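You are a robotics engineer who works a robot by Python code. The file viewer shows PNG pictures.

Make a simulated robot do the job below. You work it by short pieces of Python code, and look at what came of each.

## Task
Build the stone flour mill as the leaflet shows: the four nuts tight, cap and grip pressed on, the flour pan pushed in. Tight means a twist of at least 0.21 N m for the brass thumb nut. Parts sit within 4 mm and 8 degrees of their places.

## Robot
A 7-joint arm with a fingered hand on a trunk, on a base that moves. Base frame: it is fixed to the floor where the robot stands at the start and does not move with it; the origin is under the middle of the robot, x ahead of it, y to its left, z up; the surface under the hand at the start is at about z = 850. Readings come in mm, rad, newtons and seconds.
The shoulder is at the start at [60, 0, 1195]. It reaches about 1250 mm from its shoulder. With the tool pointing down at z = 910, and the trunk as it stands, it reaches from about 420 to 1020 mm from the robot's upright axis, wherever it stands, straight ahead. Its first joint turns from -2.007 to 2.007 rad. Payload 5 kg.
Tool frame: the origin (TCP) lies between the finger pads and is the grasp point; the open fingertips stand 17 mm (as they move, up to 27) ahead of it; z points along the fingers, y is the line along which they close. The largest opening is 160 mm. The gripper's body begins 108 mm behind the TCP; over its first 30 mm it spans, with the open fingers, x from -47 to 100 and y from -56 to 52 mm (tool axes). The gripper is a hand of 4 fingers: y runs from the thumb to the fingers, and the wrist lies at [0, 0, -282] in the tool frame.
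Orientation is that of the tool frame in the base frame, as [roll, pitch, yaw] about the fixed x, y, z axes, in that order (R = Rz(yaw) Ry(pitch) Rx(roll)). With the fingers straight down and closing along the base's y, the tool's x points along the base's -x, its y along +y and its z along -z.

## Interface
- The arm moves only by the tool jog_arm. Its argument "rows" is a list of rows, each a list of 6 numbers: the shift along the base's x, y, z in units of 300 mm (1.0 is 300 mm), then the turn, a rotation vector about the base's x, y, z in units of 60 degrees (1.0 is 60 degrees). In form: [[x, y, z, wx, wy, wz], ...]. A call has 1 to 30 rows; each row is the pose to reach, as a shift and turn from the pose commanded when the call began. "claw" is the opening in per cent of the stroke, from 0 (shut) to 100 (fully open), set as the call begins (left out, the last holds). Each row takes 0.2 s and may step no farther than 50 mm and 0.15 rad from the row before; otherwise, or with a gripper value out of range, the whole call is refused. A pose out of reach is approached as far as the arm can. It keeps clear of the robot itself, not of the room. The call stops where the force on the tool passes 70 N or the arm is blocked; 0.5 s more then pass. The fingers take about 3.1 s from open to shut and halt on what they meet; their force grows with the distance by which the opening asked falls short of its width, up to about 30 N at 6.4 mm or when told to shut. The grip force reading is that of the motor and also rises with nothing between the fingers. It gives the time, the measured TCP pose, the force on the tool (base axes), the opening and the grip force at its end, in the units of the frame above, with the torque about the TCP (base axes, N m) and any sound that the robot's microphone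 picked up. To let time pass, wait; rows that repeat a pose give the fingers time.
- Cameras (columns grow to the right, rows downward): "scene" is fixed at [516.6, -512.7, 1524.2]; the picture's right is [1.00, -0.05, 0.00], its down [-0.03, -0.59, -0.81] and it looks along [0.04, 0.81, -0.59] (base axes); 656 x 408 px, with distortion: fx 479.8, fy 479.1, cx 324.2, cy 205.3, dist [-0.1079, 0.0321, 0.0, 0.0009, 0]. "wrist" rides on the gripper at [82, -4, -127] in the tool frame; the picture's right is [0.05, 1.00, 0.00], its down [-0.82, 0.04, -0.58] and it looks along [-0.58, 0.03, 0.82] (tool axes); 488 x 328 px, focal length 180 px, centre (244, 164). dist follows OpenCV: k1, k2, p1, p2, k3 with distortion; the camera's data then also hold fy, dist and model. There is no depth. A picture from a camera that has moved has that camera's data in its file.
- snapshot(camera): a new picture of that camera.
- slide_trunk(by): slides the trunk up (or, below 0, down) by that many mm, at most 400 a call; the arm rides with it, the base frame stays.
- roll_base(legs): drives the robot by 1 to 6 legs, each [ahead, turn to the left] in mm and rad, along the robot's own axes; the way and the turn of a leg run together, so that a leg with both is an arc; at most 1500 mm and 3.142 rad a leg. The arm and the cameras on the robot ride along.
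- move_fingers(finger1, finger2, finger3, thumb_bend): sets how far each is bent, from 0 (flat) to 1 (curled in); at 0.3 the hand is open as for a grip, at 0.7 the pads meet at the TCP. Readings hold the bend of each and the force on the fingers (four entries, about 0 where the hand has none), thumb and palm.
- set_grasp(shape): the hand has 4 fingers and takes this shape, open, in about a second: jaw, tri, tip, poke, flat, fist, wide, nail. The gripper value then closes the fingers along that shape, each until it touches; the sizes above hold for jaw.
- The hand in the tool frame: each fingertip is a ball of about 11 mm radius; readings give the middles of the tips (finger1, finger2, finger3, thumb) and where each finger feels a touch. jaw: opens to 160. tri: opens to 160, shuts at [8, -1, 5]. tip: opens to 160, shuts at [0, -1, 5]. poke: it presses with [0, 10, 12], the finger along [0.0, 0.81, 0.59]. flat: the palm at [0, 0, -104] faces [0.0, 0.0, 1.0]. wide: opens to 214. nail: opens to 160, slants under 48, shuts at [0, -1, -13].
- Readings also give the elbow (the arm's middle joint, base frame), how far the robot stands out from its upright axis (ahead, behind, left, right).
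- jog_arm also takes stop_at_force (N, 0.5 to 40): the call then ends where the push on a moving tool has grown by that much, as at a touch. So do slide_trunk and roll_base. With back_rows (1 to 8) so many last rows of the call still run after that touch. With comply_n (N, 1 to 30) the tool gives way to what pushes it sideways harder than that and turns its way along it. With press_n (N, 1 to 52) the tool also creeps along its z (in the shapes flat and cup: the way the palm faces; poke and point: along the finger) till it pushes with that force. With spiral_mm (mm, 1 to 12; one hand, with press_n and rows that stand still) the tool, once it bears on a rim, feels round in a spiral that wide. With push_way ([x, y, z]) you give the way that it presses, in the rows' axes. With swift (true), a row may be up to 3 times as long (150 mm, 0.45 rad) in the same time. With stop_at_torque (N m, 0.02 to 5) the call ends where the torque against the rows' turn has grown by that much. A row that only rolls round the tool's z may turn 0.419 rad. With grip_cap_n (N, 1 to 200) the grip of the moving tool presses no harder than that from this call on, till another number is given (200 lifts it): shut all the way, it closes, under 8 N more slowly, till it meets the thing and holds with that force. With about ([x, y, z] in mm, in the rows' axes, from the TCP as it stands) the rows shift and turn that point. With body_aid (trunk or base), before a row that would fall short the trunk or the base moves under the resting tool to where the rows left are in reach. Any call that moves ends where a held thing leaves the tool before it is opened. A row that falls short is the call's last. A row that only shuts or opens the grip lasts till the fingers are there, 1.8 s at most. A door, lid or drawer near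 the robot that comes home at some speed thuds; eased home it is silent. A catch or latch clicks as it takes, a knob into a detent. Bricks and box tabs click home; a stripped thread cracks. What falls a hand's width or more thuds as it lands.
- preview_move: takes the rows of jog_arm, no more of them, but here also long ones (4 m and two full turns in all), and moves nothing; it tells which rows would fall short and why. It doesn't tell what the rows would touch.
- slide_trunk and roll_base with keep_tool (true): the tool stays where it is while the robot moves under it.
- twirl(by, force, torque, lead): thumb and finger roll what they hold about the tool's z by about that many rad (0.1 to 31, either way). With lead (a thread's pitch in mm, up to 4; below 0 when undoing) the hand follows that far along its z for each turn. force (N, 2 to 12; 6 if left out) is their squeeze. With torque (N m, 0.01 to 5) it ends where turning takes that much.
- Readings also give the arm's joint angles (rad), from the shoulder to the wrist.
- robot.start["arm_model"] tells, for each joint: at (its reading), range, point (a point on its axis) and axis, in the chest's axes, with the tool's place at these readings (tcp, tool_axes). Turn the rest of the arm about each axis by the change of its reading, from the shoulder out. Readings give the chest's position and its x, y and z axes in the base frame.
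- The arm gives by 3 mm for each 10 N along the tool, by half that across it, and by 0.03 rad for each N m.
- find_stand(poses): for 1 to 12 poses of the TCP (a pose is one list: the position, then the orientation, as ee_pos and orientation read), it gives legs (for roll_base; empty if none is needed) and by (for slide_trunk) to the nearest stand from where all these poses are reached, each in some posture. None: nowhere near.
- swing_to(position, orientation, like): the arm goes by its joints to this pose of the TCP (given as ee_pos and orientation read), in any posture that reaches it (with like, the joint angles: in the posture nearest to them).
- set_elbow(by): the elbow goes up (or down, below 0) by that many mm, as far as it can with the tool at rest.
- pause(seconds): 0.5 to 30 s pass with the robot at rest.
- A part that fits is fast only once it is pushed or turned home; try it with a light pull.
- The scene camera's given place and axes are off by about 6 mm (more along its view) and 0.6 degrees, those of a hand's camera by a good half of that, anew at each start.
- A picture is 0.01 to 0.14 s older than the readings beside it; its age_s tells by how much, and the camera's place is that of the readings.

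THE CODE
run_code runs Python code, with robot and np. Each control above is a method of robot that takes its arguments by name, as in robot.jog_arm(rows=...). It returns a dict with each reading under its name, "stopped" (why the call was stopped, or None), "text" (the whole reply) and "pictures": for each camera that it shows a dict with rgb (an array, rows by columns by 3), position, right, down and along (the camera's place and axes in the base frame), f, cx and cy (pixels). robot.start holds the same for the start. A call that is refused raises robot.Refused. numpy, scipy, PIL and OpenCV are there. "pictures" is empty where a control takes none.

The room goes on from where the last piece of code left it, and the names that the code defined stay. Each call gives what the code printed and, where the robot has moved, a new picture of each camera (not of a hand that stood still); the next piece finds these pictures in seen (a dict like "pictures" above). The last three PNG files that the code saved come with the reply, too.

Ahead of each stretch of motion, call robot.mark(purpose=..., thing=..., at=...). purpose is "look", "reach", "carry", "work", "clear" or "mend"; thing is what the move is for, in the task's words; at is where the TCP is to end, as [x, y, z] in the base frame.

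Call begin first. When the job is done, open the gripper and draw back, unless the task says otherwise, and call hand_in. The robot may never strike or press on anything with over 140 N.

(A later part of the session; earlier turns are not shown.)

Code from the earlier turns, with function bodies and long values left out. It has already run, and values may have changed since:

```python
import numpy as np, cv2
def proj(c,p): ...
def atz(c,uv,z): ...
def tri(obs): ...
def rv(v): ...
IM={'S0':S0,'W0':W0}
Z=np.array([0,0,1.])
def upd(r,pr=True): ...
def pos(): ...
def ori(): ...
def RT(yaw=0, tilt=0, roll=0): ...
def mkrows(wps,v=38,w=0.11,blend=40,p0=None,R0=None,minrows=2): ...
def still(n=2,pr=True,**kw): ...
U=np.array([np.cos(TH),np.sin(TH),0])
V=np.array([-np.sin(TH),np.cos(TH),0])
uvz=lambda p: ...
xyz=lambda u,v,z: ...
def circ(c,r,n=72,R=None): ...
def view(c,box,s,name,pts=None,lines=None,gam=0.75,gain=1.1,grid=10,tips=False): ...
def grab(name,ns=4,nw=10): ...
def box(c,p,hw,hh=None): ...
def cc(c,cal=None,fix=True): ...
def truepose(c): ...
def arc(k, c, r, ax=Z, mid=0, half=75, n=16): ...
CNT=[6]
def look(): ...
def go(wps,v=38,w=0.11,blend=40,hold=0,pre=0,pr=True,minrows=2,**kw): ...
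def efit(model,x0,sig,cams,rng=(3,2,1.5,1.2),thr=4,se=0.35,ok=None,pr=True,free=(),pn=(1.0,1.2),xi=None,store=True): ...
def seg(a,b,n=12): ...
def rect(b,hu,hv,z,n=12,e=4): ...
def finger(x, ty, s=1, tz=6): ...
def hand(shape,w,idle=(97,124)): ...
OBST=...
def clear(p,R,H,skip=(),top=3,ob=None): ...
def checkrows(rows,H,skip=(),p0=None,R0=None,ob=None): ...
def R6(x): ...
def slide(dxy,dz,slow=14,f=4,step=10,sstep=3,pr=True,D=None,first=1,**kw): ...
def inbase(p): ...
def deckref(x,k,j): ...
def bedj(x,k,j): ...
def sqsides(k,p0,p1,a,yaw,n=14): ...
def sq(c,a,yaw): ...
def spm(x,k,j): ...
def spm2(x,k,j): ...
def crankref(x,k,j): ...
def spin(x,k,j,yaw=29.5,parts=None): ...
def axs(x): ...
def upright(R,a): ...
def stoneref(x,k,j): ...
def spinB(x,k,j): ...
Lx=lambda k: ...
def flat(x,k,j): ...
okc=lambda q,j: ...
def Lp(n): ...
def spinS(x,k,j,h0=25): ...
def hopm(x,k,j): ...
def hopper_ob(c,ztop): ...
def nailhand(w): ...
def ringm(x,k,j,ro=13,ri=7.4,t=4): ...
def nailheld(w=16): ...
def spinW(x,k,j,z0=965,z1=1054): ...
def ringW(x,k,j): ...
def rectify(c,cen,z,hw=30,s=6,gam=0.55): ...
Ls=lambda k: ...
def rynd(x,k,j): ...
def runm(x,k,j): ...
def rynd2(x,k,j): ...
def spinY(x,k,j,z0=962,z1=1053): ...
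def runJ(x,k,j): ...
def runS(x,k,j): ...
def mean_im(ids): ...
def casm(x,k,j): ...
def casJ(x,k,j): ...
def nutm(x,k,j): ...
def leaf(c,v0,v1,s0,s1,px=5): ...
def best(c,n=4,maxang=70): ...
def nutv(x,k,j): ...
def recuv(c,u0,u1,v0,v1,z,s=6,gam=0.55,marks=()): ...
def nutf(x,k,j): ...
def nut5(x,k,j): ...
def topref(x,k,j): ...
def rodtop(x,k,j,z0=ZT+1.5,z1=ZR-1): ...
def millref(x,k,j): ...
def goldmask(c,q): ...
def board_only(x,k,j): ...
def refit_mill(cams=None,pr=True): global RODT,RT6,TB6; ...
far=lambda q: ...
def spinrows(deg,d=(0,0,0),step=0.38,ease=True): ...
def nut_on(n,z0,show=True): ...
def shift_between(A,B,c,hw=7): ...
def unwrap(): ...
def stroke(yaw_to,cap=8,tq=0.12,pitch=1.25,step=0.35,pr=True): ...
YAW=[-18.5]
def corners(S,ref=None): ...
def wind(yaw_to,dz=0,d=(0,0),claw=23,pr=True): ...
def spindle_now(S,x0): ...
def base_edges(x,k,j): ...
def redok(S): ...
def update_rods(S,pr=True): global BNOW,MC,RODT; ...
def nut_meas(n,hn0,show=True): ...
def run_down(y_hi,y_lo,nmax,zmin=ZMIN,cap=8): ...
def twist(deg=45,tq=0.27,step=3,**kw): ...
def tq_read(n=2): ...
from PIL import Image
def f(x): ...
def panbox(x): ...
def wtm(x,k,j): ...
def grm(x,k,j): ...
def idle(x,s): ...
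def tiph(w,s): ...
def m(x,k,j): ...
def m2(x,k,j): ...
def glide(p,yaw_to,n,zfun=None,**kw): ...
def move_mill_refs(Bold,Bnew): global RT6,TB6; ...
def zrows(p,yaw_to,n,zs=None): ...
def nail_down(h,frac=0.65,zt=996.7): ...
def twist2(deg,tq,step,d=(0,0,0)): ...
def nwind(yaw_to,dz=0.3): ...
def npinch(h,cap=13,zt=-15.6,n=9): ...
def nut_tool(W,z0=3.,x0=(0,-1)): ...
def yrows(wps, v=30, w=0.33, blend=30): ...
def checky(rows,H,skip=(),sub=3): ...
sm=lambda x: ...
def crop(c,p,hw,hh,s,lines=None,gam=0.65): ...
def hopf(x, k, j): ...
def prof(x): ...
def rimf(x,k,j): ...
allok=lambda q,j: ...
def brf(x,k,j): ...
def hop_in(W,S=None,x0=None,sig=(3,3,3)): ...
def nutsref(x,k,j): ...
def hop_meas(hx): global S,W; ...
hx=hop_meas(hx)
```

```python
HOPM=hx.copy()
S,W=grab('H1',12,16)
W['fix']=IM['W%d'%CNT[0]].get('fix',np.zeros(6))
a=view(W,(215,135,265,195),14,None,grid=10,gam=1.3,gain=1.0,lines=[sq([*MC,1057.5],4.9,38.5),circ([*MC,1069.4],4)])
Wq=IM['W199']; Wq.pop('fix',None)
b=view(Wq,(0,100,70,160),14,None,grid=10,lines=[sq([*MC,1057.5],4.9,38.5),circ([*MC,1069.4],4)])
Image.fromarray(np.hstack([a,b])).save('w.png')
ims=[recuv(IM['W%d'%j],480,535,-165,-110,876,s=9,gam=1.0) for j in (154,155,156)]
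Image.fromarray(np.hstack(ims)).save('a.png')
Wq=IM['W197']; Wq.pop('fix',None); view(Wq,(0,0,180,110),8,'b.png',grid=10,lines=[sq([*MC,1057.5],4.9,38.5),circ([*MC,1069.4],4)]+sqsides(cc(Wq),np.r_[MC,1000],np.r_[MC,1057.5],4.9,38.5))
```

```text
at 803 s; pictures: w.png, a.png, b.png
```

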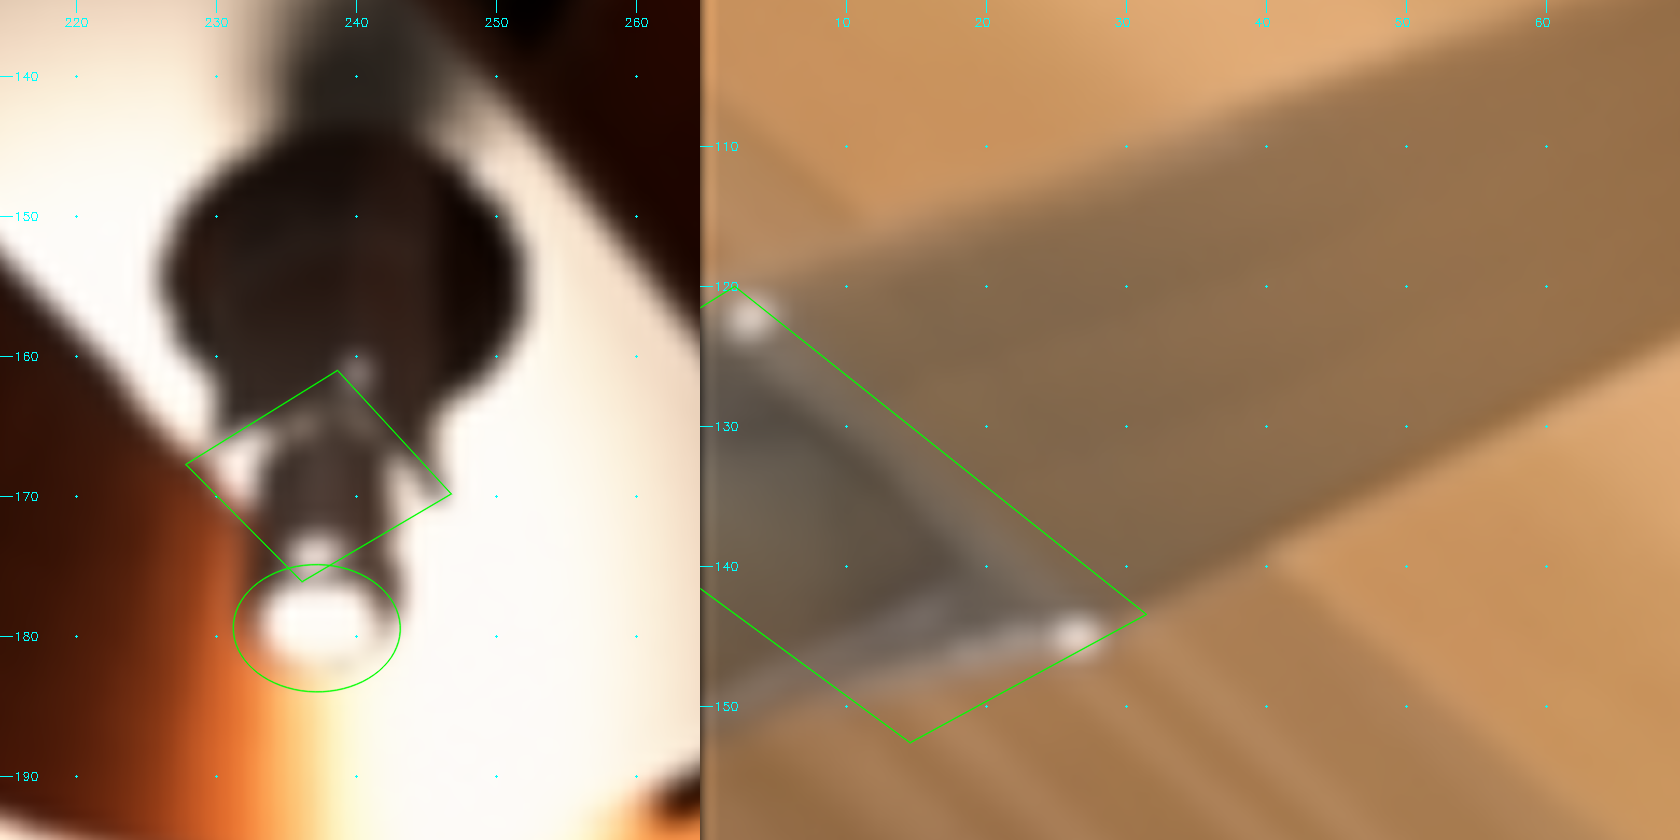

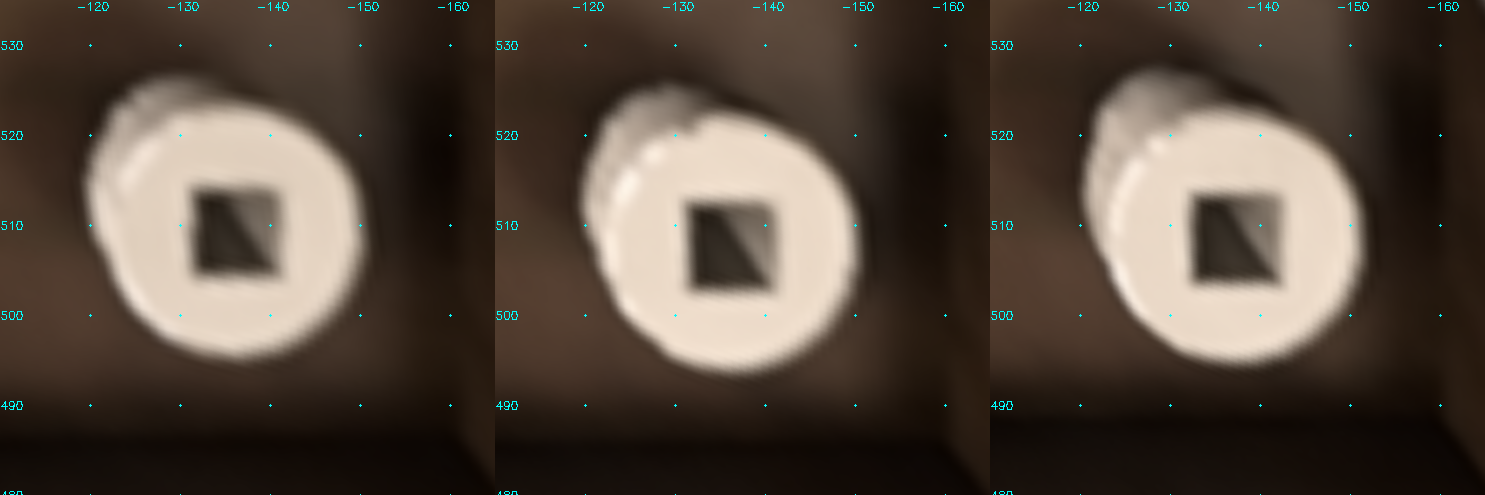

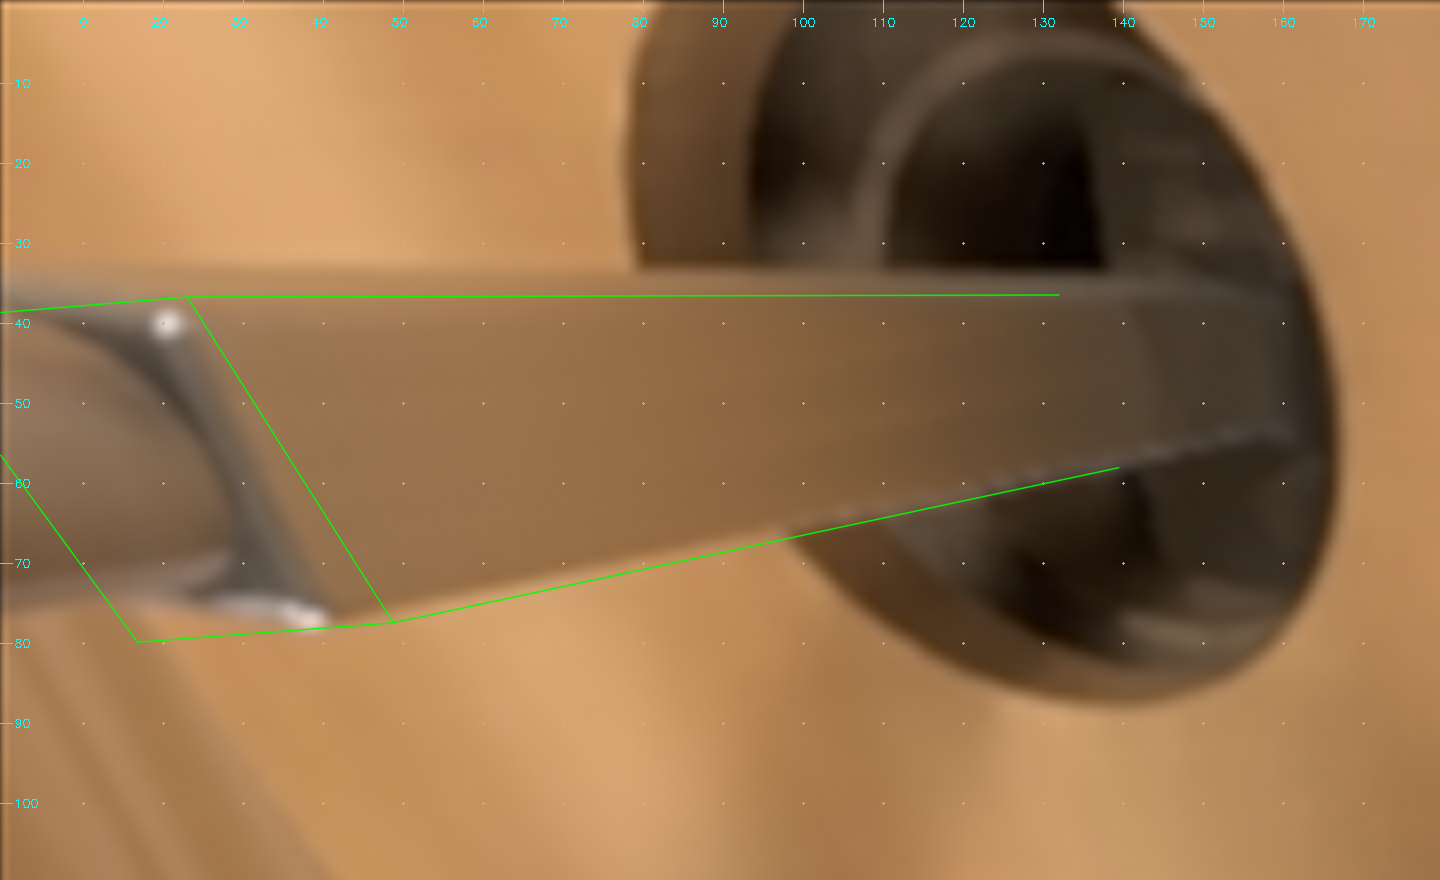

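```python
def dirang(c,q0,q1,z): 
    a=atz(cc(c),q0,z); b=atz(cc(c),q1,z); d=b-a; return a.round(1),b.round(1),np.linalg.norm(d).round(2),(np.degrees(np.arctan2(d[1],d[0]))%90).round(1)
print(dirang(IM['W197'],(20.5,40),(38.6,77),1057.5)); print(dirang(IM['W199'],(3,122.3),(26.5,145.2),1057.5)); print(dirang(IM['W199'],(26.5,145.2),(0,150.3),1057.5))
print(tri([(cc(IM['W197']),(20.5,40)),(cc(IM['W199']),(3,122.3))]),tri([(cc(IM['W197']),(38.6,77)),(cc(IM['W199']),(26.5,145.2))]))
def spf(x,k,j): return sqsides(k,np.r_[x[:2],1015],np.r_[x[:2],1055],x[3],x[2],24)
cams=[IM['W%d'%j] for j in (196,197,198,199)]
for c in cams: c.pop('fix',None)
sp_=efit(spf,[*MC,32,4.9],[2,2,8,0.15],cams,rng=(5,3,2,1.5),free=(0,1,2,3),pn=(0.25,0.25),ok=allok)
ims=[]
for j in (198,204,205,206,207):
    c=IM['W%d'%j]; ims.append(recuv(c,*( (np.r_[MC,0]@U)+np.array([-14,14])),*((np.r_[MC,0]@V)+np.array([-14,14])),1057.5,s=12,gam=0.7))
Image.fromarray(np.hstack([i[:330,:330] for i in ims])).save('w.png')
```

```text
(array([ 693.2,  -24.2, 1057.5]), array([ 689. ,  -16.2, 1057.5]), np.float64(9.02), np.float64(27.8))
(array([ 692.7,  -24.6, 1057.5]), array([ 688.6,  -16.5, 1057.5]), np.float64(9.1), np.float64(27.0))
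(array([ 688.6,  -16.5, 1057.5]), array([ 699. ,  -11.4, 1057.5]), np.float64(11.59), np.float64(25.7))
(array([ 694.13,  -23.63, 1056.37]), [[-0.1, -0.4], [0.1, 0.3]]) (array([ 689.67,  -15.6 , 1056.59]), [[-0.0, -0.1], [0.0, 0.1]])
fit [693.96 -19.28  30.81   4.95] sd [0.88 0.68 1.87 0.14] n 156 mad 0.19 [[-0.09, 0.08, -0.0], [-0.06, 0.03, -0.0], [0.15, 0.04, 0.0], [-0.01, -0.14, -0.0]]
at 803 s; pictures: w.png
```

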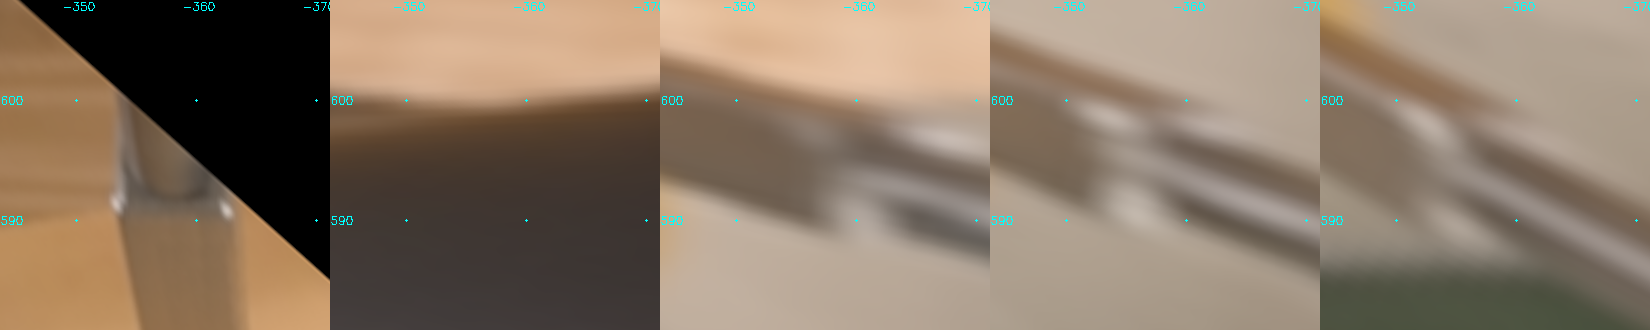

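```python
def bushf(x,k,j):
    c=np.array(x[:3]); s_=sq(c,x[5],x[3]); return [arc(k,c,x[4],Z,180,100,24)]+[seg(s_[i]+(s_[i+1]-s_[i])*0.15,s_[i]+(s_[i+1]-s_[i])*0.85,6) for i in range(4)]
cams=[IM['W154'],IM['W155'],IM['W156'],IM['W157'],IM['S%d'%CNT[0]]]
for c in cams[:4]: c.pop('fix',None)
BU=efit(bushf,[509.1,130.3,876,29,14.3,5.2],[3,3,2,4,1,1],cams,rng=(2,1.5,1.2),ok=allok); print(uvz(BU[:3]))
Image.fromarray(np.hstack([recuv(IM['W%d'%j],455,535,-190,-110,873,s=8,gam=0.45) for j in (154,157)])).save('a.png')
view(IM['S%d'%CNT[0]],box(S,np.r_[509,125,868],25,25),16,'b.png',grid=0,gam=0.55,lines=[circ(BU[:3],BU[4]),circ(BU[:3]-Z*5,BU[4]),circ(BU[:3]-Z*16,10),seg(xyz(474,-171,873),xyz(474,-110,873)),seg(xyz(474,-171,873),xyz(540,-171,873)),seg(xyz(468,-177,873),xyz(468,-110,873)),seg(xyz(468,-177,873),xyz(540,-177,873))])
```

```text
fit [508.84 130.68 875.11  30.72  13.95   4.96] sd [0.09 0.13 0.2  1.53 0.09 0.07] n 213 mad 0.24 []
[ 507.22 -136.83  875.11]
at 803 s; pictures: a.png, b.png
```

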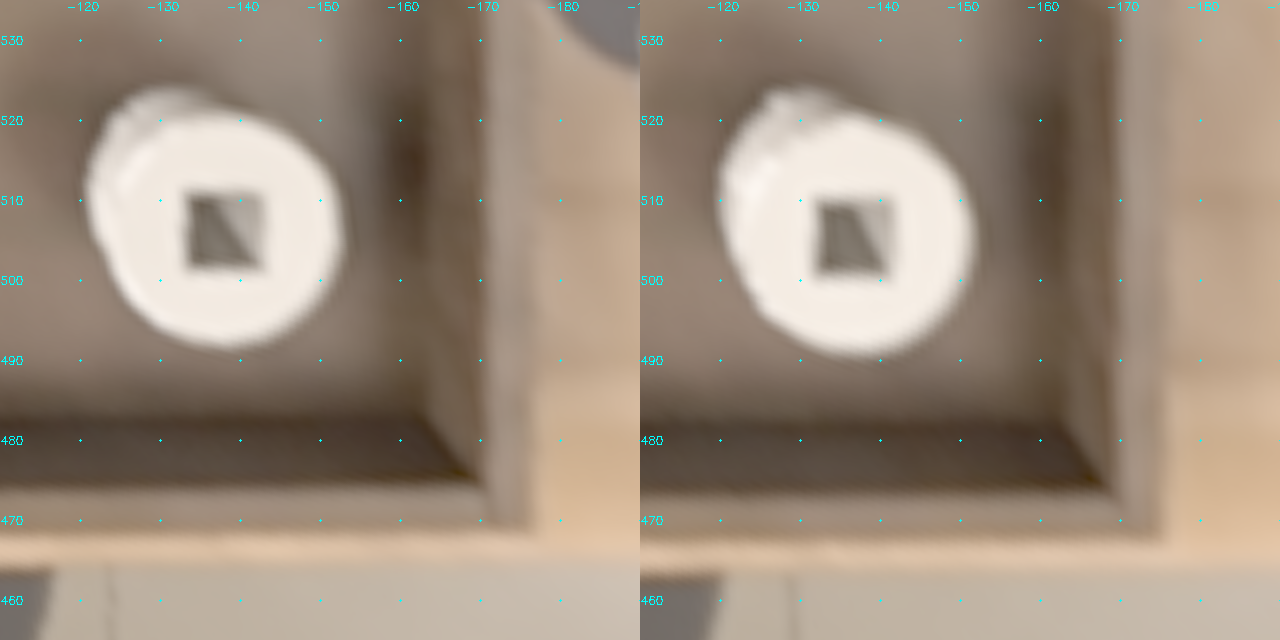

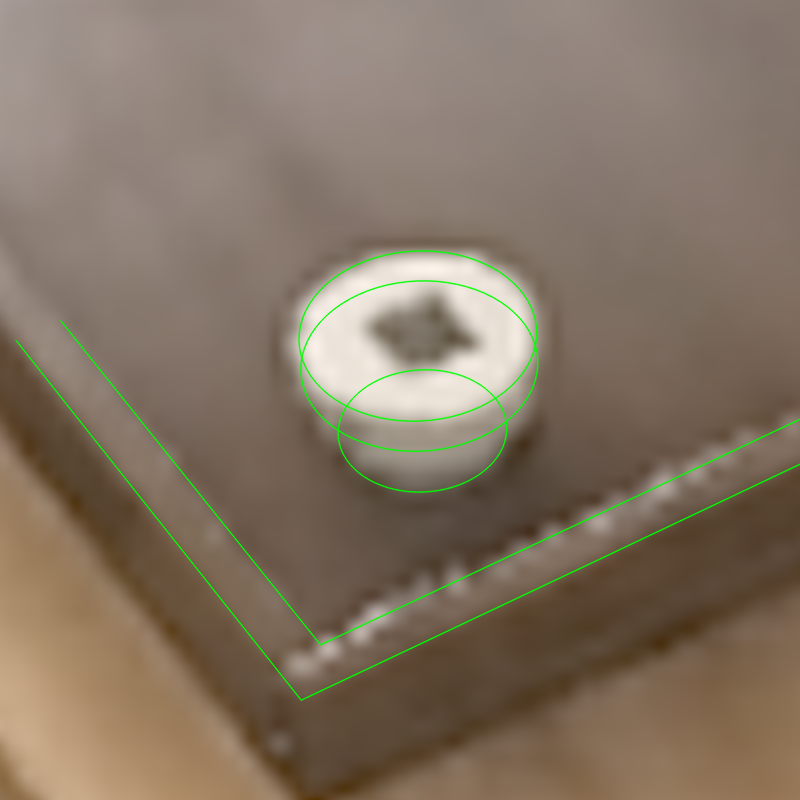

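```python
OBST.pop('hopper',None); OBST['hopM']=hopper_ob(HOPM[:2],1039.7); OBST['white']=('c',BU[:2].copy(),14,860,875.3)
OBST['twN']=('b',(468,-176,850),(474,380,873.5)); OBST['twR']=('b',(468,-176,850),(873,-170,873.5))
robot.mark(purpose='clear',thing='hopper',at=[660,15,1112])
p0=pos(); R0=ori()
rows=[[0]*6]*3+mkrows([(p0+[0,0,60],R0),(np.array([655,20,1115.]),RT(-110))],v=26,w=0.13,blend=22)
print(checkrows(rows,hand('jaw',120),skip=('hopM',)))
r=upd(robot.jog_arm(rows=rows,claw=77)); unwrap()
robot.mark(purpose='reach',thing='white bush',at=[*BU[:2],878])
r=upd(robot.set_grasp(shape='tip'))
RB_=RT(-197.5,0,-1.5); pB=np.r_[BU[:2],873]-RB_@np.array([0,1.3,5]); pBh=pB+[0,0,26]
rows=mkrows([(np.array([535,115,1090.]),RT(-160)),(pBh+[0,0,70],RB_),(pBh,RB_)],v=27,w=0.14,blend=[60,35])
print(len(rows),checkrows(rows[:10],hand('tip',160)),checkrows(rows,tiph(60,0)),clear(pB,RB_,tiph(34.4,1),skip=('tray','table'),top=4))
if min(checkrows(rows[:10],hand('tip',160))[0][0],checkrows(rows,tiph(60,0))[0][0])>6:
    r=upd(robot.jog_arm(rows=rows,claw=21.5)); YAW[0]=-197.5; unwrap()
    S,W=look()
    bu=efit(lambda x,k,j:bushf(np.r_[x,13.95,4.96],k,j),BU[:4],[3,3,0.4,3],[W],ok=allok); print(ori().T@(bu[:3]-pos()),pB-pos(),r['fingertips'])
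    view(W,(150,70,330,210),6,'w.png',grid=0,gam=1,gain=1,lines=bushf(np.r_[bu,13.95,4.96],cc(W),0))
```

```text
[(15.5, 0, 'nFR', [-30, 71, 6]), (15.5, 1, 'nFR', [-30, 71, 6]), (15.5, 2, 'nFR', [-30, 71, 6])]
t=807.2 pos [ 654.2   20.6 1113.3] ypr [-110.1, -0.29, 0.09] F [-0.2, 1.0, -0.9] T [-0.03, -0.01, 0.02] w 123.6 gf 0.0 ff [0.0, 0.0, 0.0, 0.1, 0.1, 0.0] | stop: None
t=808.1 pos [ 654.1   20.9 1113. ] ypr [-109.98, -0.29, 0.09] F [0.1, 1.0, -0.5] T [-0.01, -0.02, 0.0] w 157.8 gf 0.1 ff [0.0, 0.0, 0.0, 0.0, 0.0, 0.1] | stop: None
16 [(20.8, 2, 'spindle', [0, 91, 6]), (27.6, 3, 'spindle', [0, 91, 6]), (27.9, 1, 'spindle', [0, 91, 6])] [(15.6, 15, 'twN', [0, 40, 6]), (22.0, 14, 'twN', [0, 40, 6]), (32.3, 0, 'spindle', [0, 40, 6])] [(2.3, 'twN', [0, 33, -2]), (2.4, 'white', [0, 28, 6]), (3.6, 'twR', [0, 33, -2]), (41.6, 'board', [100, 14, -112])]
t=811.8 pos [510.1 132.8 901.9] ypr [162.93, 0.23, 1.35] F [0.9, 0.1, -0.4] T [-0.02, -0.03, -0.02] w 34.1 gf 0.0 ff [0.1, 0.0, 0.0, 0.0, 0.0, 0.1] | stop: None
fit [510.39 130.48 875.13  30.12] sd [0.26 0.13 0.39 2.14] n 48 mad 0.14 []
[ 0.85  1.5  26.82] [ -0.83  -0.75 -23.94] [[30.2, 120.5, -10.3], [0.5, 26.9, 5.9], [-30.3, 121.4, -12.0], [0.0, -29.5, 3.6]]
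at 812 s; pictures: scene, wrist, w.png
```

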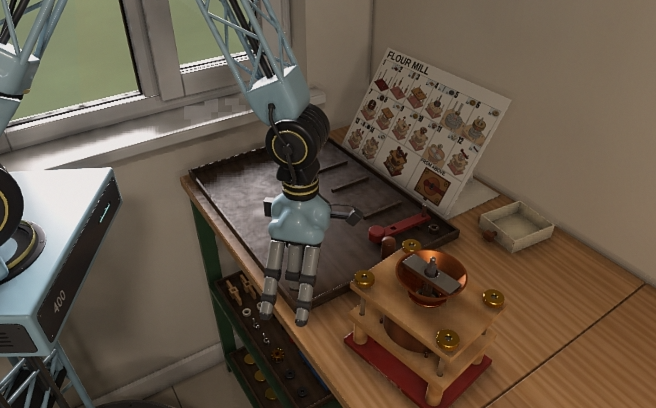

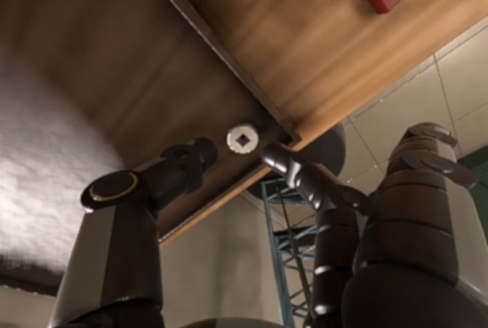

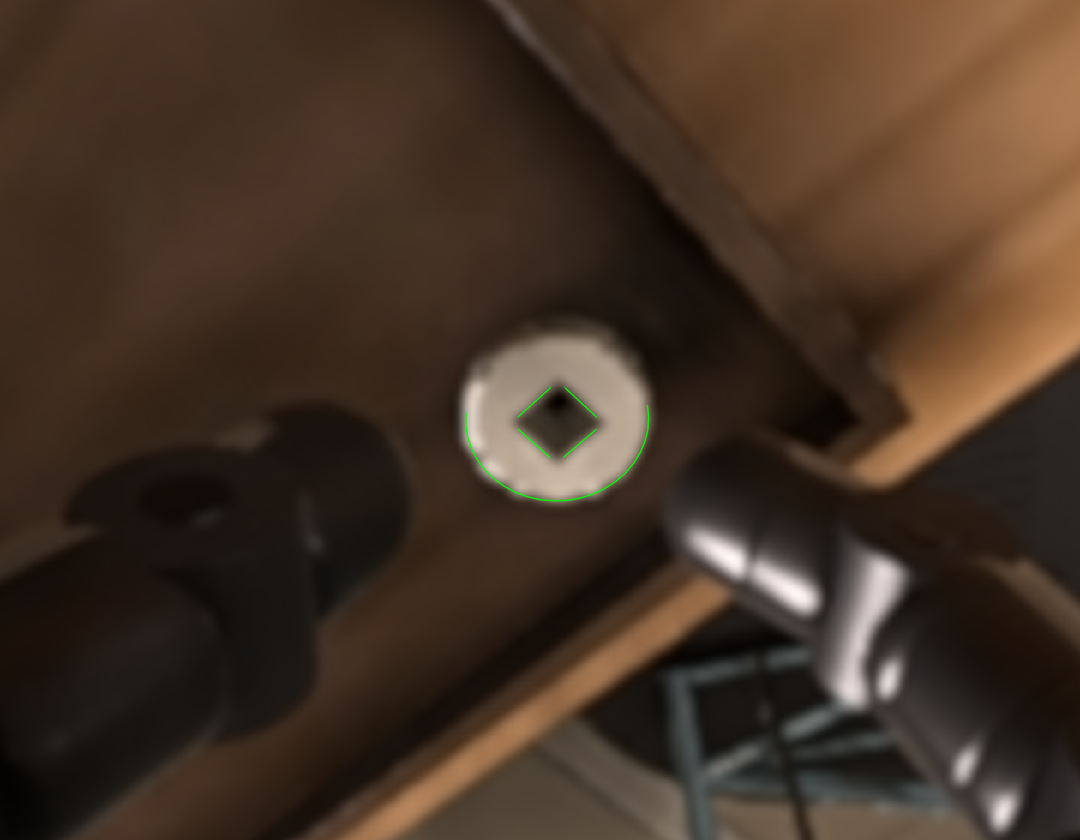

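```python
d=ori()@np.array([0.5,0.8,0])
r=slide(d[:2],pos()[2]-877.6,slow=30,f=2,sstep=4,first=2)
S,W=look()
bu=efit(lambda x,k,j:bushf(np.r_[x,13.95,4.96],k,j),bu,[3,3,0.4,3],[W],ok=allok); print(ori().T@(bu[:3]-pos()),r['fingertips'])
view(W,(150,70,330,210),6,'w.png',grid=0,gam=1,gain=1,lines=bushf(np.r_[bu,13.95,4.96],cc(W),0))
```

```text
t=813.7 pos [510.4 130.3 880.9] ypr [162.93, 0.23, 1.24] F [-0.3, -0.9, 0.1] T [-0.02, -0.01, -0.01] w 34.2 gf 0.1 ff [0.1, 0.1, 0.0, 0.0, 0.0, 0.1] | stop: None
fit [509.44 131.06 875.24  29.67] sd [0.28 0.13 0.38 2.07] n 48 mad 0.14 []
[-1.16 -0.57  5.64] [[30.4, 123.3, -12.7], [0.5, 26.9, 5.9], [-30.3, 121.4, -12.0], [0.0, -29.5, 3.6]]
at 814 s; pictures: scene, wrist, w.png
```

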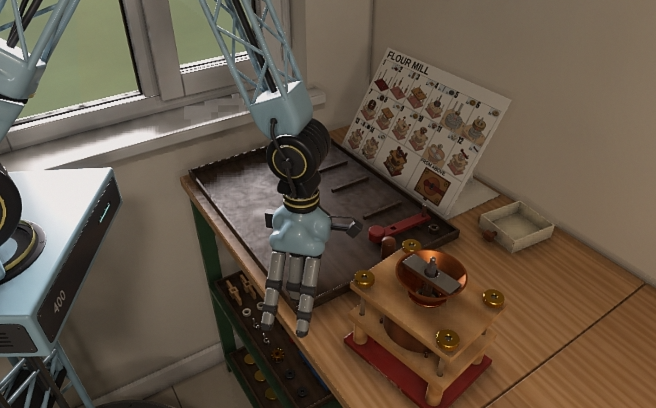

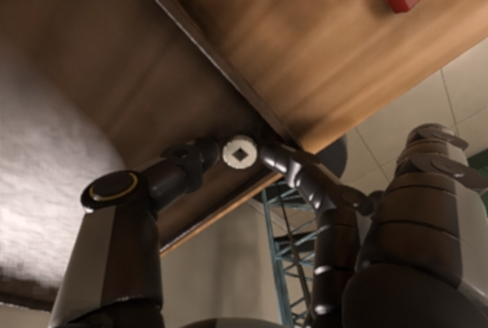

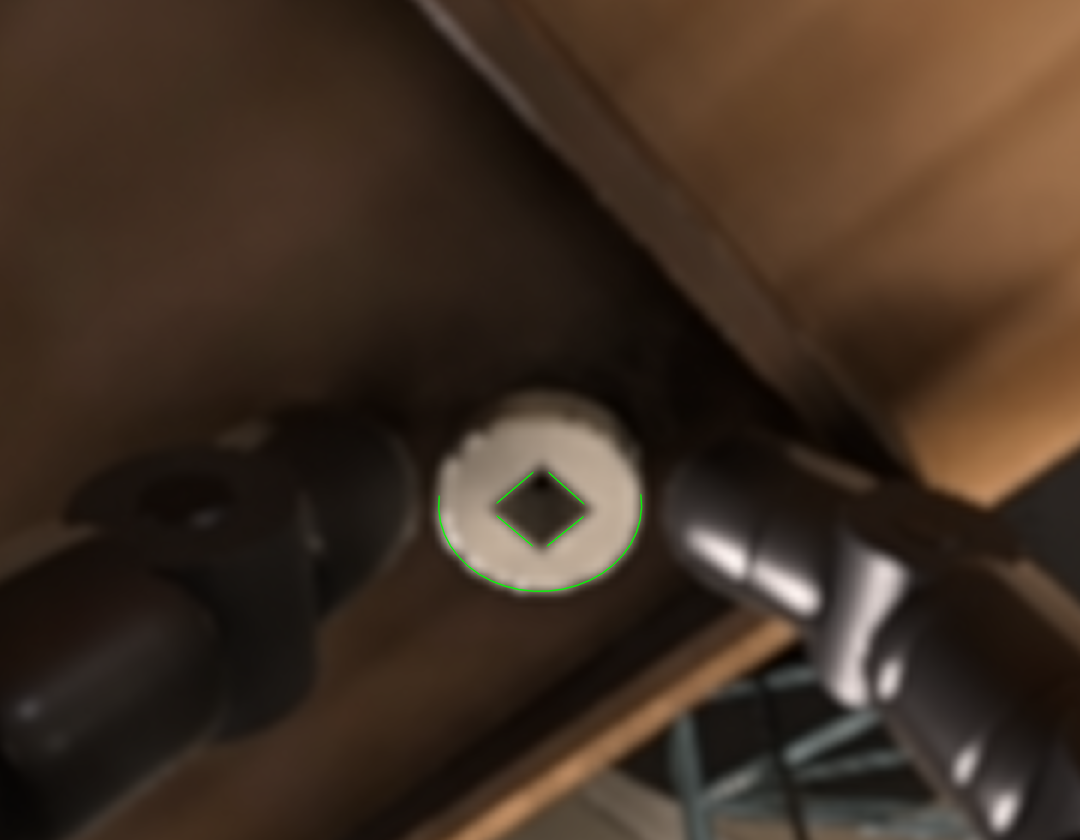

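```python
d=ori()@np.array([-0.2,0,0])
r=slide(d[:2],3.4,slow=30,f=2,sstep=1.2,first=1)
S,W=look()
bu=efit(lambda x,k,j:bushf(np.r_[x,13.95,4.96],k,j),bu,[3,3,1.0,3],[W],ok=allok); print(ori().T@(bu[:3]-pos()),r['fingertips'])
view(W,(150,70,330,210),6,'w.png',grid=0,gam=1,gain=1,lines=bushf(np.r_[bu,13.95,4.96],cc(W),0),tips=True)
```

```text
t=815.1 pos [510.5 131.1 877.8] ypr [162.93, 0.23, 1.24] F [-0.6, -0.1, 1.2] T [0.0, 0.0, -0.03] w 34.8 gf 0.0 ff [0.1, 0.0, 0.1, 0.1, 0.6, 0.0] | stop: stopped in row 3: the force on the tool changed by as much as was asked; the commanded pose now lies on the row's line, as far along as the tool got
    {'touch': [None, None, None, [-7.3, -32.8, 19.8]]}
fit [509.6  131.67 875.25  29.58] sd [0.52 0.16 0.74 2.03] n 48 mad 0.13 []
[-1.04 -0.34  2.54] [[29.3, 123.9, -14.6], [0.5, 26.9, 5.9], [-30.3, 121.4, -12.0], [-0.1, -30.4, 3.8]]
at 815 s; pictures: scene, wrist, w.png
```

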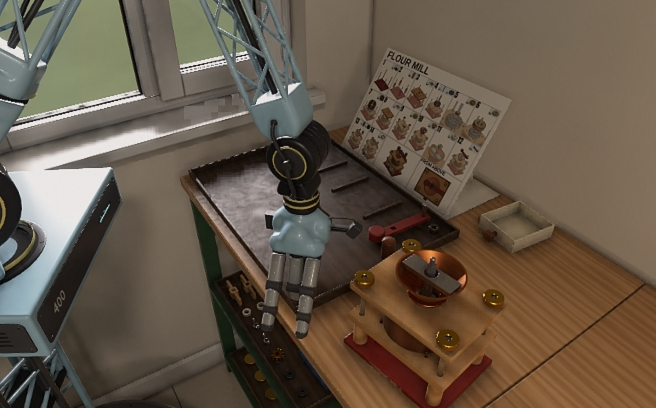

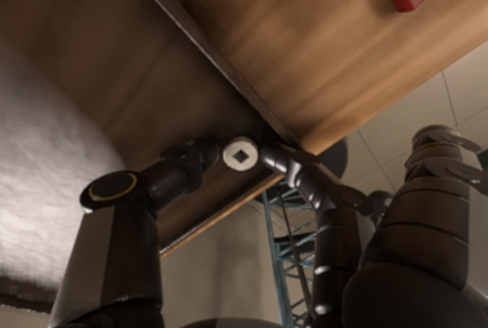

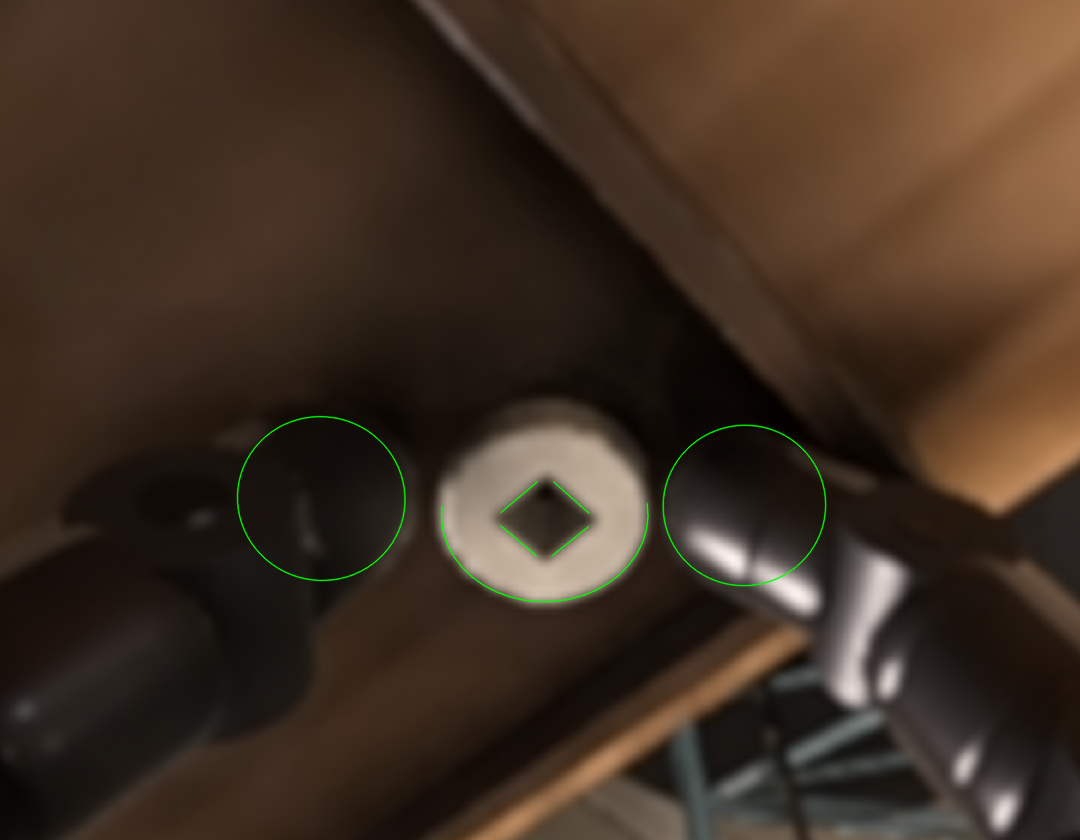

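```python
d=ori()@np.array([-0.45,0,-0.2])
r=upd(robot.jog_arm(rows=[list(d/300)+[0,0,0]]*6,claw=0,grip_cap_n=5)); print(r['fingertips'])
if min(r['finger forces'][1],r['finger forces'][4])<2: r=still(3)
if min(r['finger forces'][1],r['finger forces'][4])>=2:
    robot.mark(purpose='carry',thing='white bush',at=[*MC,1056])
    r=go([(pos()+[0,0,40],None)],v=14); print(r['fingertips'])
S,W=look()
def bush6(x,k,j):
    c=np.array(x[:3]); ax=np.array([x[4],x[5],100.]); ax/=np.linalg.norm(ax); Rr=rv(np.cross(Z,ax)); s_=(sq(c,4.96,x[3])-c)@Rr.T+c
    return [arc(k,c,13.95,ax,180,55,16),arc(k,c,13.95,ax,0,50,14)]+[seg(s_[i]+(s_[i+1]-s_[i])*0.15,s_[i]+(s_[i+1]-s_[i])*0.85,6) for i in range(4)]
b6=efit(bush6,[*(pos()+ori()@np.array([0,-1.3,2.5])),29.6,0,0],[2,2,1,5,6,6],[W],ok=allok); print(ori().T@(b6[:3]-pos()))
view(W,(190,110,290,190),11,'w.png',grid=0,gam=1,gain=1,lines=bush6(b6,cc(W),0))
```

```text
t=817.1 pos [510.5 131.2 877.9] ypr [162.93, 0.23, 1.24] F [0.02, 0.35, 0.79] T [0.04, 0.03, -0.01] w 23.2 gf 4.8 ff [0.0, 4.2, 0.0, 0.0, 5.2, 0.0] | stop: None
    {'touch': [None, [-0.7, 13.5, 6.4], None, [-3.0, -16.2, 6.6]]}
[[31.3, 100.7, 1.7], [-0.3, 23.3, 5.6], [-30.1, 106.1, -0.8], [0.0, -24.4, 4.5]]
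t=818.4 pos [509.6 132.2 917.7] ypr [162.93, 0.23, 1.24] F [-0.2, -0.9, 0.3] T [0.01, 0.0, -0.02] w 23.3 gf 4.5 ff [0.0, 4.3, 0.0, 0.0, 4.3, 0.0] | stop: None
    {'touch': [None, [-1.3, 13.3, 6.2], None, [-1.5, -14.3, 5.2]]}
[[31.3, 100.7, 1.7], [-0.3, 23.3, 5.6], [-30.1, 106.1, -0.8], [0.0, -24.4, 4.5]]
fit [508.7  133.3  914.92  29.22  -3.59  -3.79] sd [0.56 0.2  0.89 2.65 1.95 2.44] n 54 mad 0.23 []
[-1.2  -0.85  2.76]
at 818 s; pictures: scene, wrist, w.png
```

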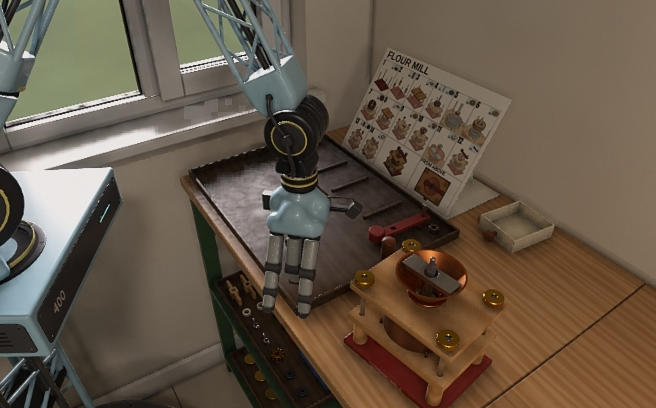

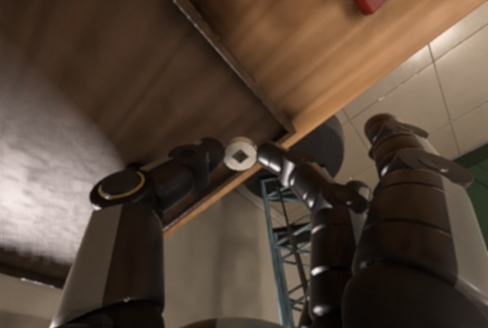

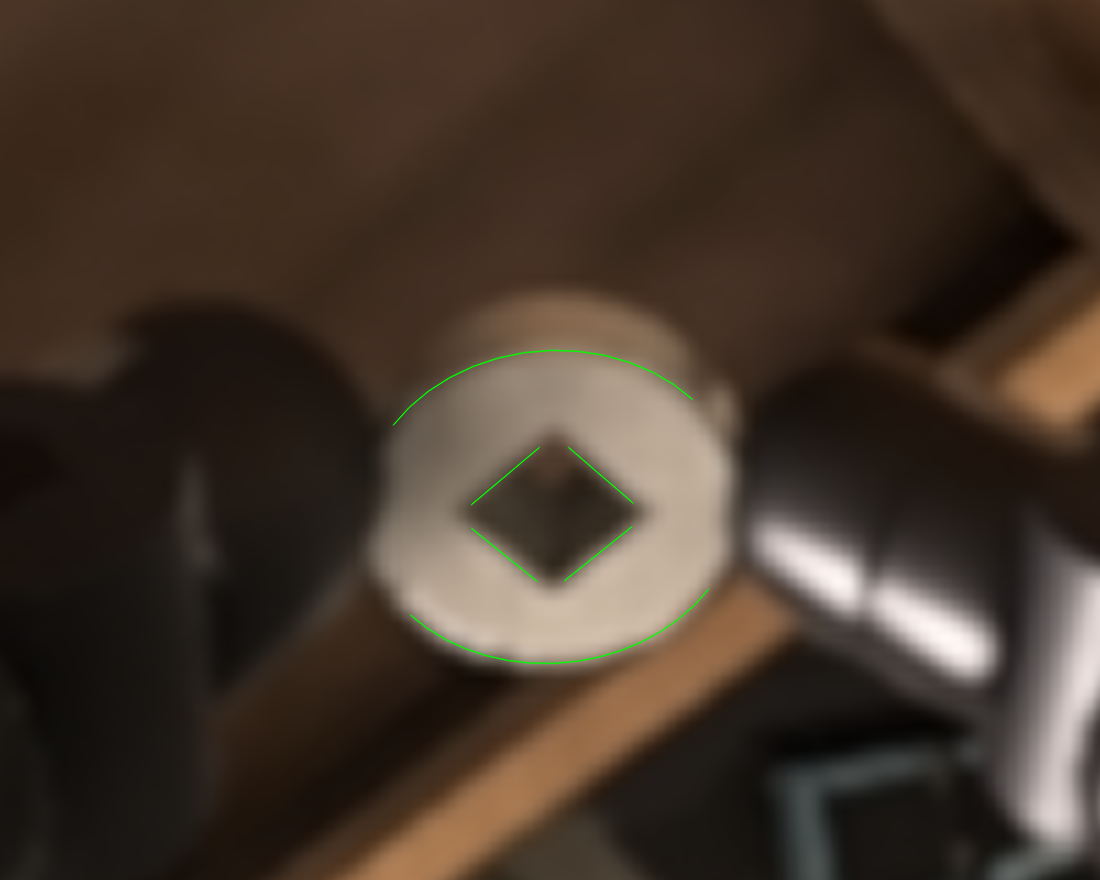

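```python
Sf=mean_im([CNT[0]-3,CNT[0]-2,CNT[0]-1,CNT[0]])
def hopM(x,k,j):
    c=np.array(x[:3]); return [arc(k,c,52.1,Z,0,88,30),arc(k,c,52.1,Z,180,88,30)]+rect([x[0],x[1],x[3]],14.35,44.6,x[2],12,4)
HM=efit(hopM,[*HOPM[:2],1039.7,38.3],[2,2,0.2,2],[Sf],ok=allok)
view(Sf,box(S,np.r_[MC,1050],20,20),22,'a.png',grid=10,lines=[circ([*HM[:2],1039.7],10.5),circ([*MC,1069.4],4),sq([*MC,1057.3],4.9,27.5)])
hb=np.array([-1.1,-0.85,2.7]); R1=rv([0,0,np.radians(27.7-29.4)])@ori()
tgt=np.r_[MC,1096]-R1@hb
Hb=np.vstack([tiph(24,1),[[0,-1,8,14]]])
rows=mkrows([(np.array([525,115,1090.]),R1),(tgt+[-25,20,20],R1),(tgt,R1)],v=32,blend=[80,25])
print(checkrows(rows,Hb))
r=upd(robot.jog_arm(rows=rows)); unwrap()
S,W=look()
view(W,(140,50,340,210),6,'w.png',grid=0,gam=0.9,gain=1,lines=hopM(HM,cc(W),0)+[circ([*MC,1069.4],4),sq([*MC,1057.3],4.9,27.5)])
```

```text
fit [ 695.04  -18.03 1039.65   37.95] sd [0.18 0.28 0.2  0.57] n 87 mad 0.21 []
[(7.2, 13, 'spindle', [0, -1, 8]), (11.3, 12, 'spindle', [0, -1, 8]), (26.5, 11, 'spindle', [0, -1, 8])]
t=821.7 pos [ 696.5  -18.6 1099.1] ypr [160.81, 0.29, 1.35] F [-0.3, 0.3, 0.4] T [-0.03, 0.0, 0.03] w 22.9 gf 5.0 ff [0.1, 4.3, 0.0, 0.0, 4.2, 0.0] | stop: None
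    {'touch': [None, [-1.0, 14.7, 5.4], None, [-2.2, -13.6, 4.6]]}
at 822 s; pictures: scene, wrist, a.png, w.png
```

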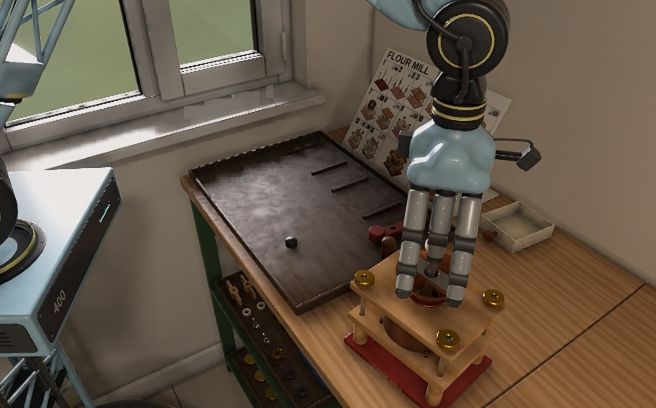

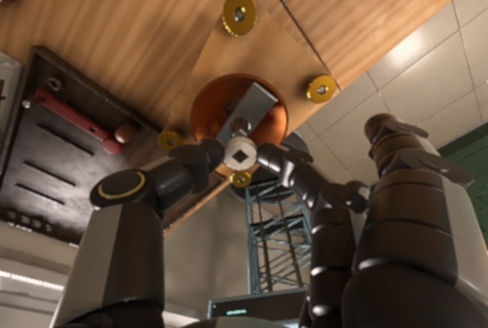

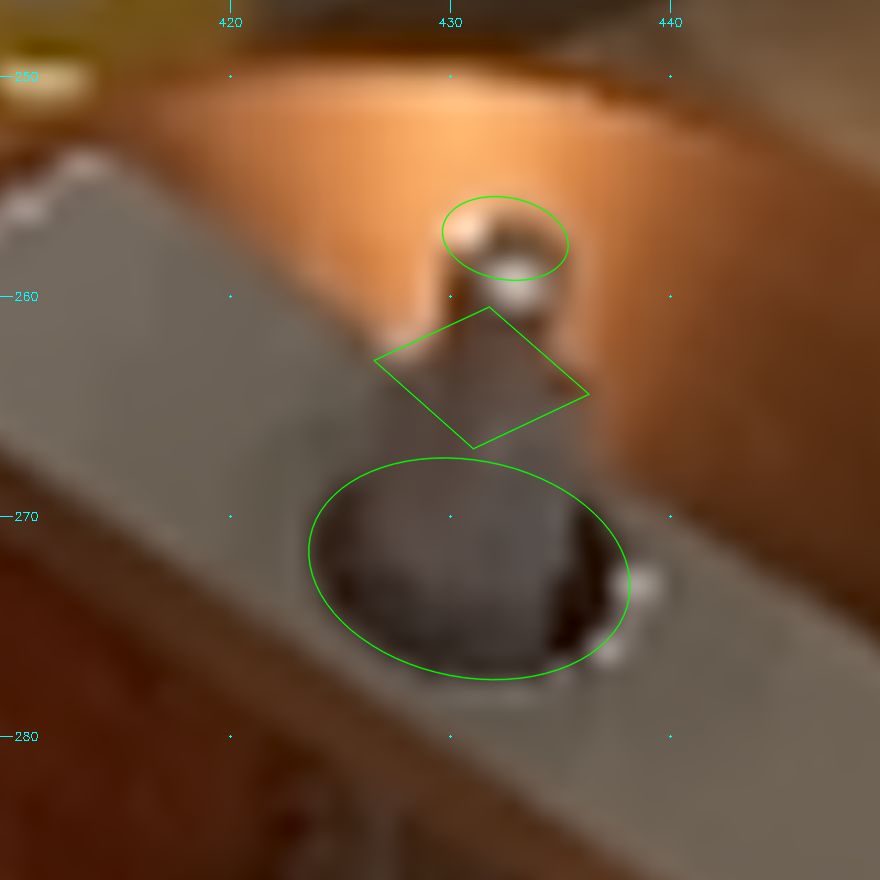

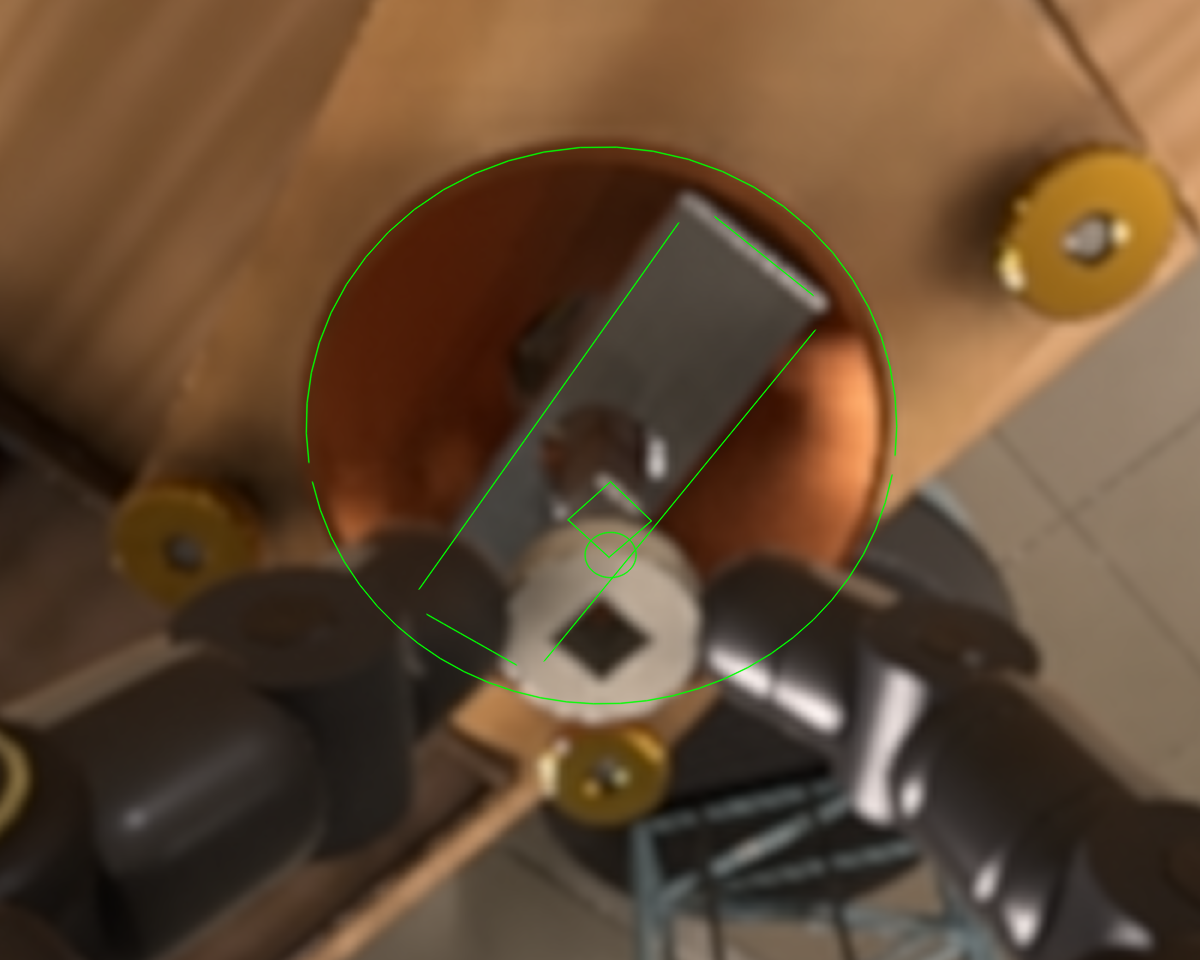

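```python
SPT=np.array([693.8,-18.9])
def fixM(W,excl=22,pr=True):
    W.pop('fix',None)
    efit(lambda x,k,j:nutsref(x,k,j)+topref(x,k,j)+hopM(HM,k,j)[:1]+hopM(HM,k,j)[2:],[0.],[1.],[W],free=(0,),ok=lambda q,j:hm2(W,q)&(np.linalg.norm(q-[240,153],axis=1)>excl),pn=(1.3,1.0),pr=pr)
def hm2(W,q):
    # geometric mask of the hand: near projected finger links
    k=cc(W,fix=False); t=np.array(W['tips']); P=[]
    for tip,base_,mid in ((t[0],(30,38,-108),None),(t[1],(0,38,-108),None),(t[2],(-30,38,-108),None),(t[3],(0,-40,-108),None)):
        sg=np.sign(tip[1]); ty=abs(tip[1]); K=np.array(finger(tip[0],ty,sg,tip[2]))
        P.append(K)
    P=np.vstack(P); Pw=W['tcp']+P[:,:3]@W['R'].T; dep=(Pw-k['position'])@k['along']; okp=dep>25; qq=proj(k,Pw[okp]); rr=(P[okp,3]+4)*180/dep[okp]*1.25
    return (np.linalg.norm(q[:,None]-qq[None],axis=2)>rr[None]).all(1)
def bush_meas(show=True):
    fixM(W); tp,tR=truepose(W)
    b=efit(bush6,[*(tp+tR@hb),27.7,0,0],[2,2,0.3,5,3,3],[W],ok=allok); print('in tool',tR.T@(b[:3]-tp),'to go',SPT-b[:2],'bottom z',b[2]-15.5)
    a=view(W,(150,60,330,200),6,None,grid=0,gam=0.9,gain=1,lines=hopM(HM,cc(W),0)+nutsref(0,cc(W),0)+[sq([*SPT,1057.3],4.9,27.5)]+bush6(b,cc(W),0))
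    c=view(S,box(S,np.r_[MC,1075],26,30),14,None,grid=0,lines=[circ(b[:3],14),circ(b[:3]-Z*15.5,10),circ([*SPT,1069.4],4)])
    Image.fromarray(np.hstack([a[:840],c[:840]])).save('w.png'); return b
b6=bush_meas()
```

```text
fit [0.] sd [1.] n 123 mad 0.33 [[-1.58, -0.7, -0.0]]
fit [ 693.85  -18.04 1096.32   27.87   -1.85    0.  ] sd [0.21 0.15 0.29 2.41 1.63 2.04] n 54 mad 0.19 []
in tool [-1.43 -0.9   2.75] to go [-0.05 -0.86] bottom z 1080.8158030678803
at 822 s; pictures: w.png
```

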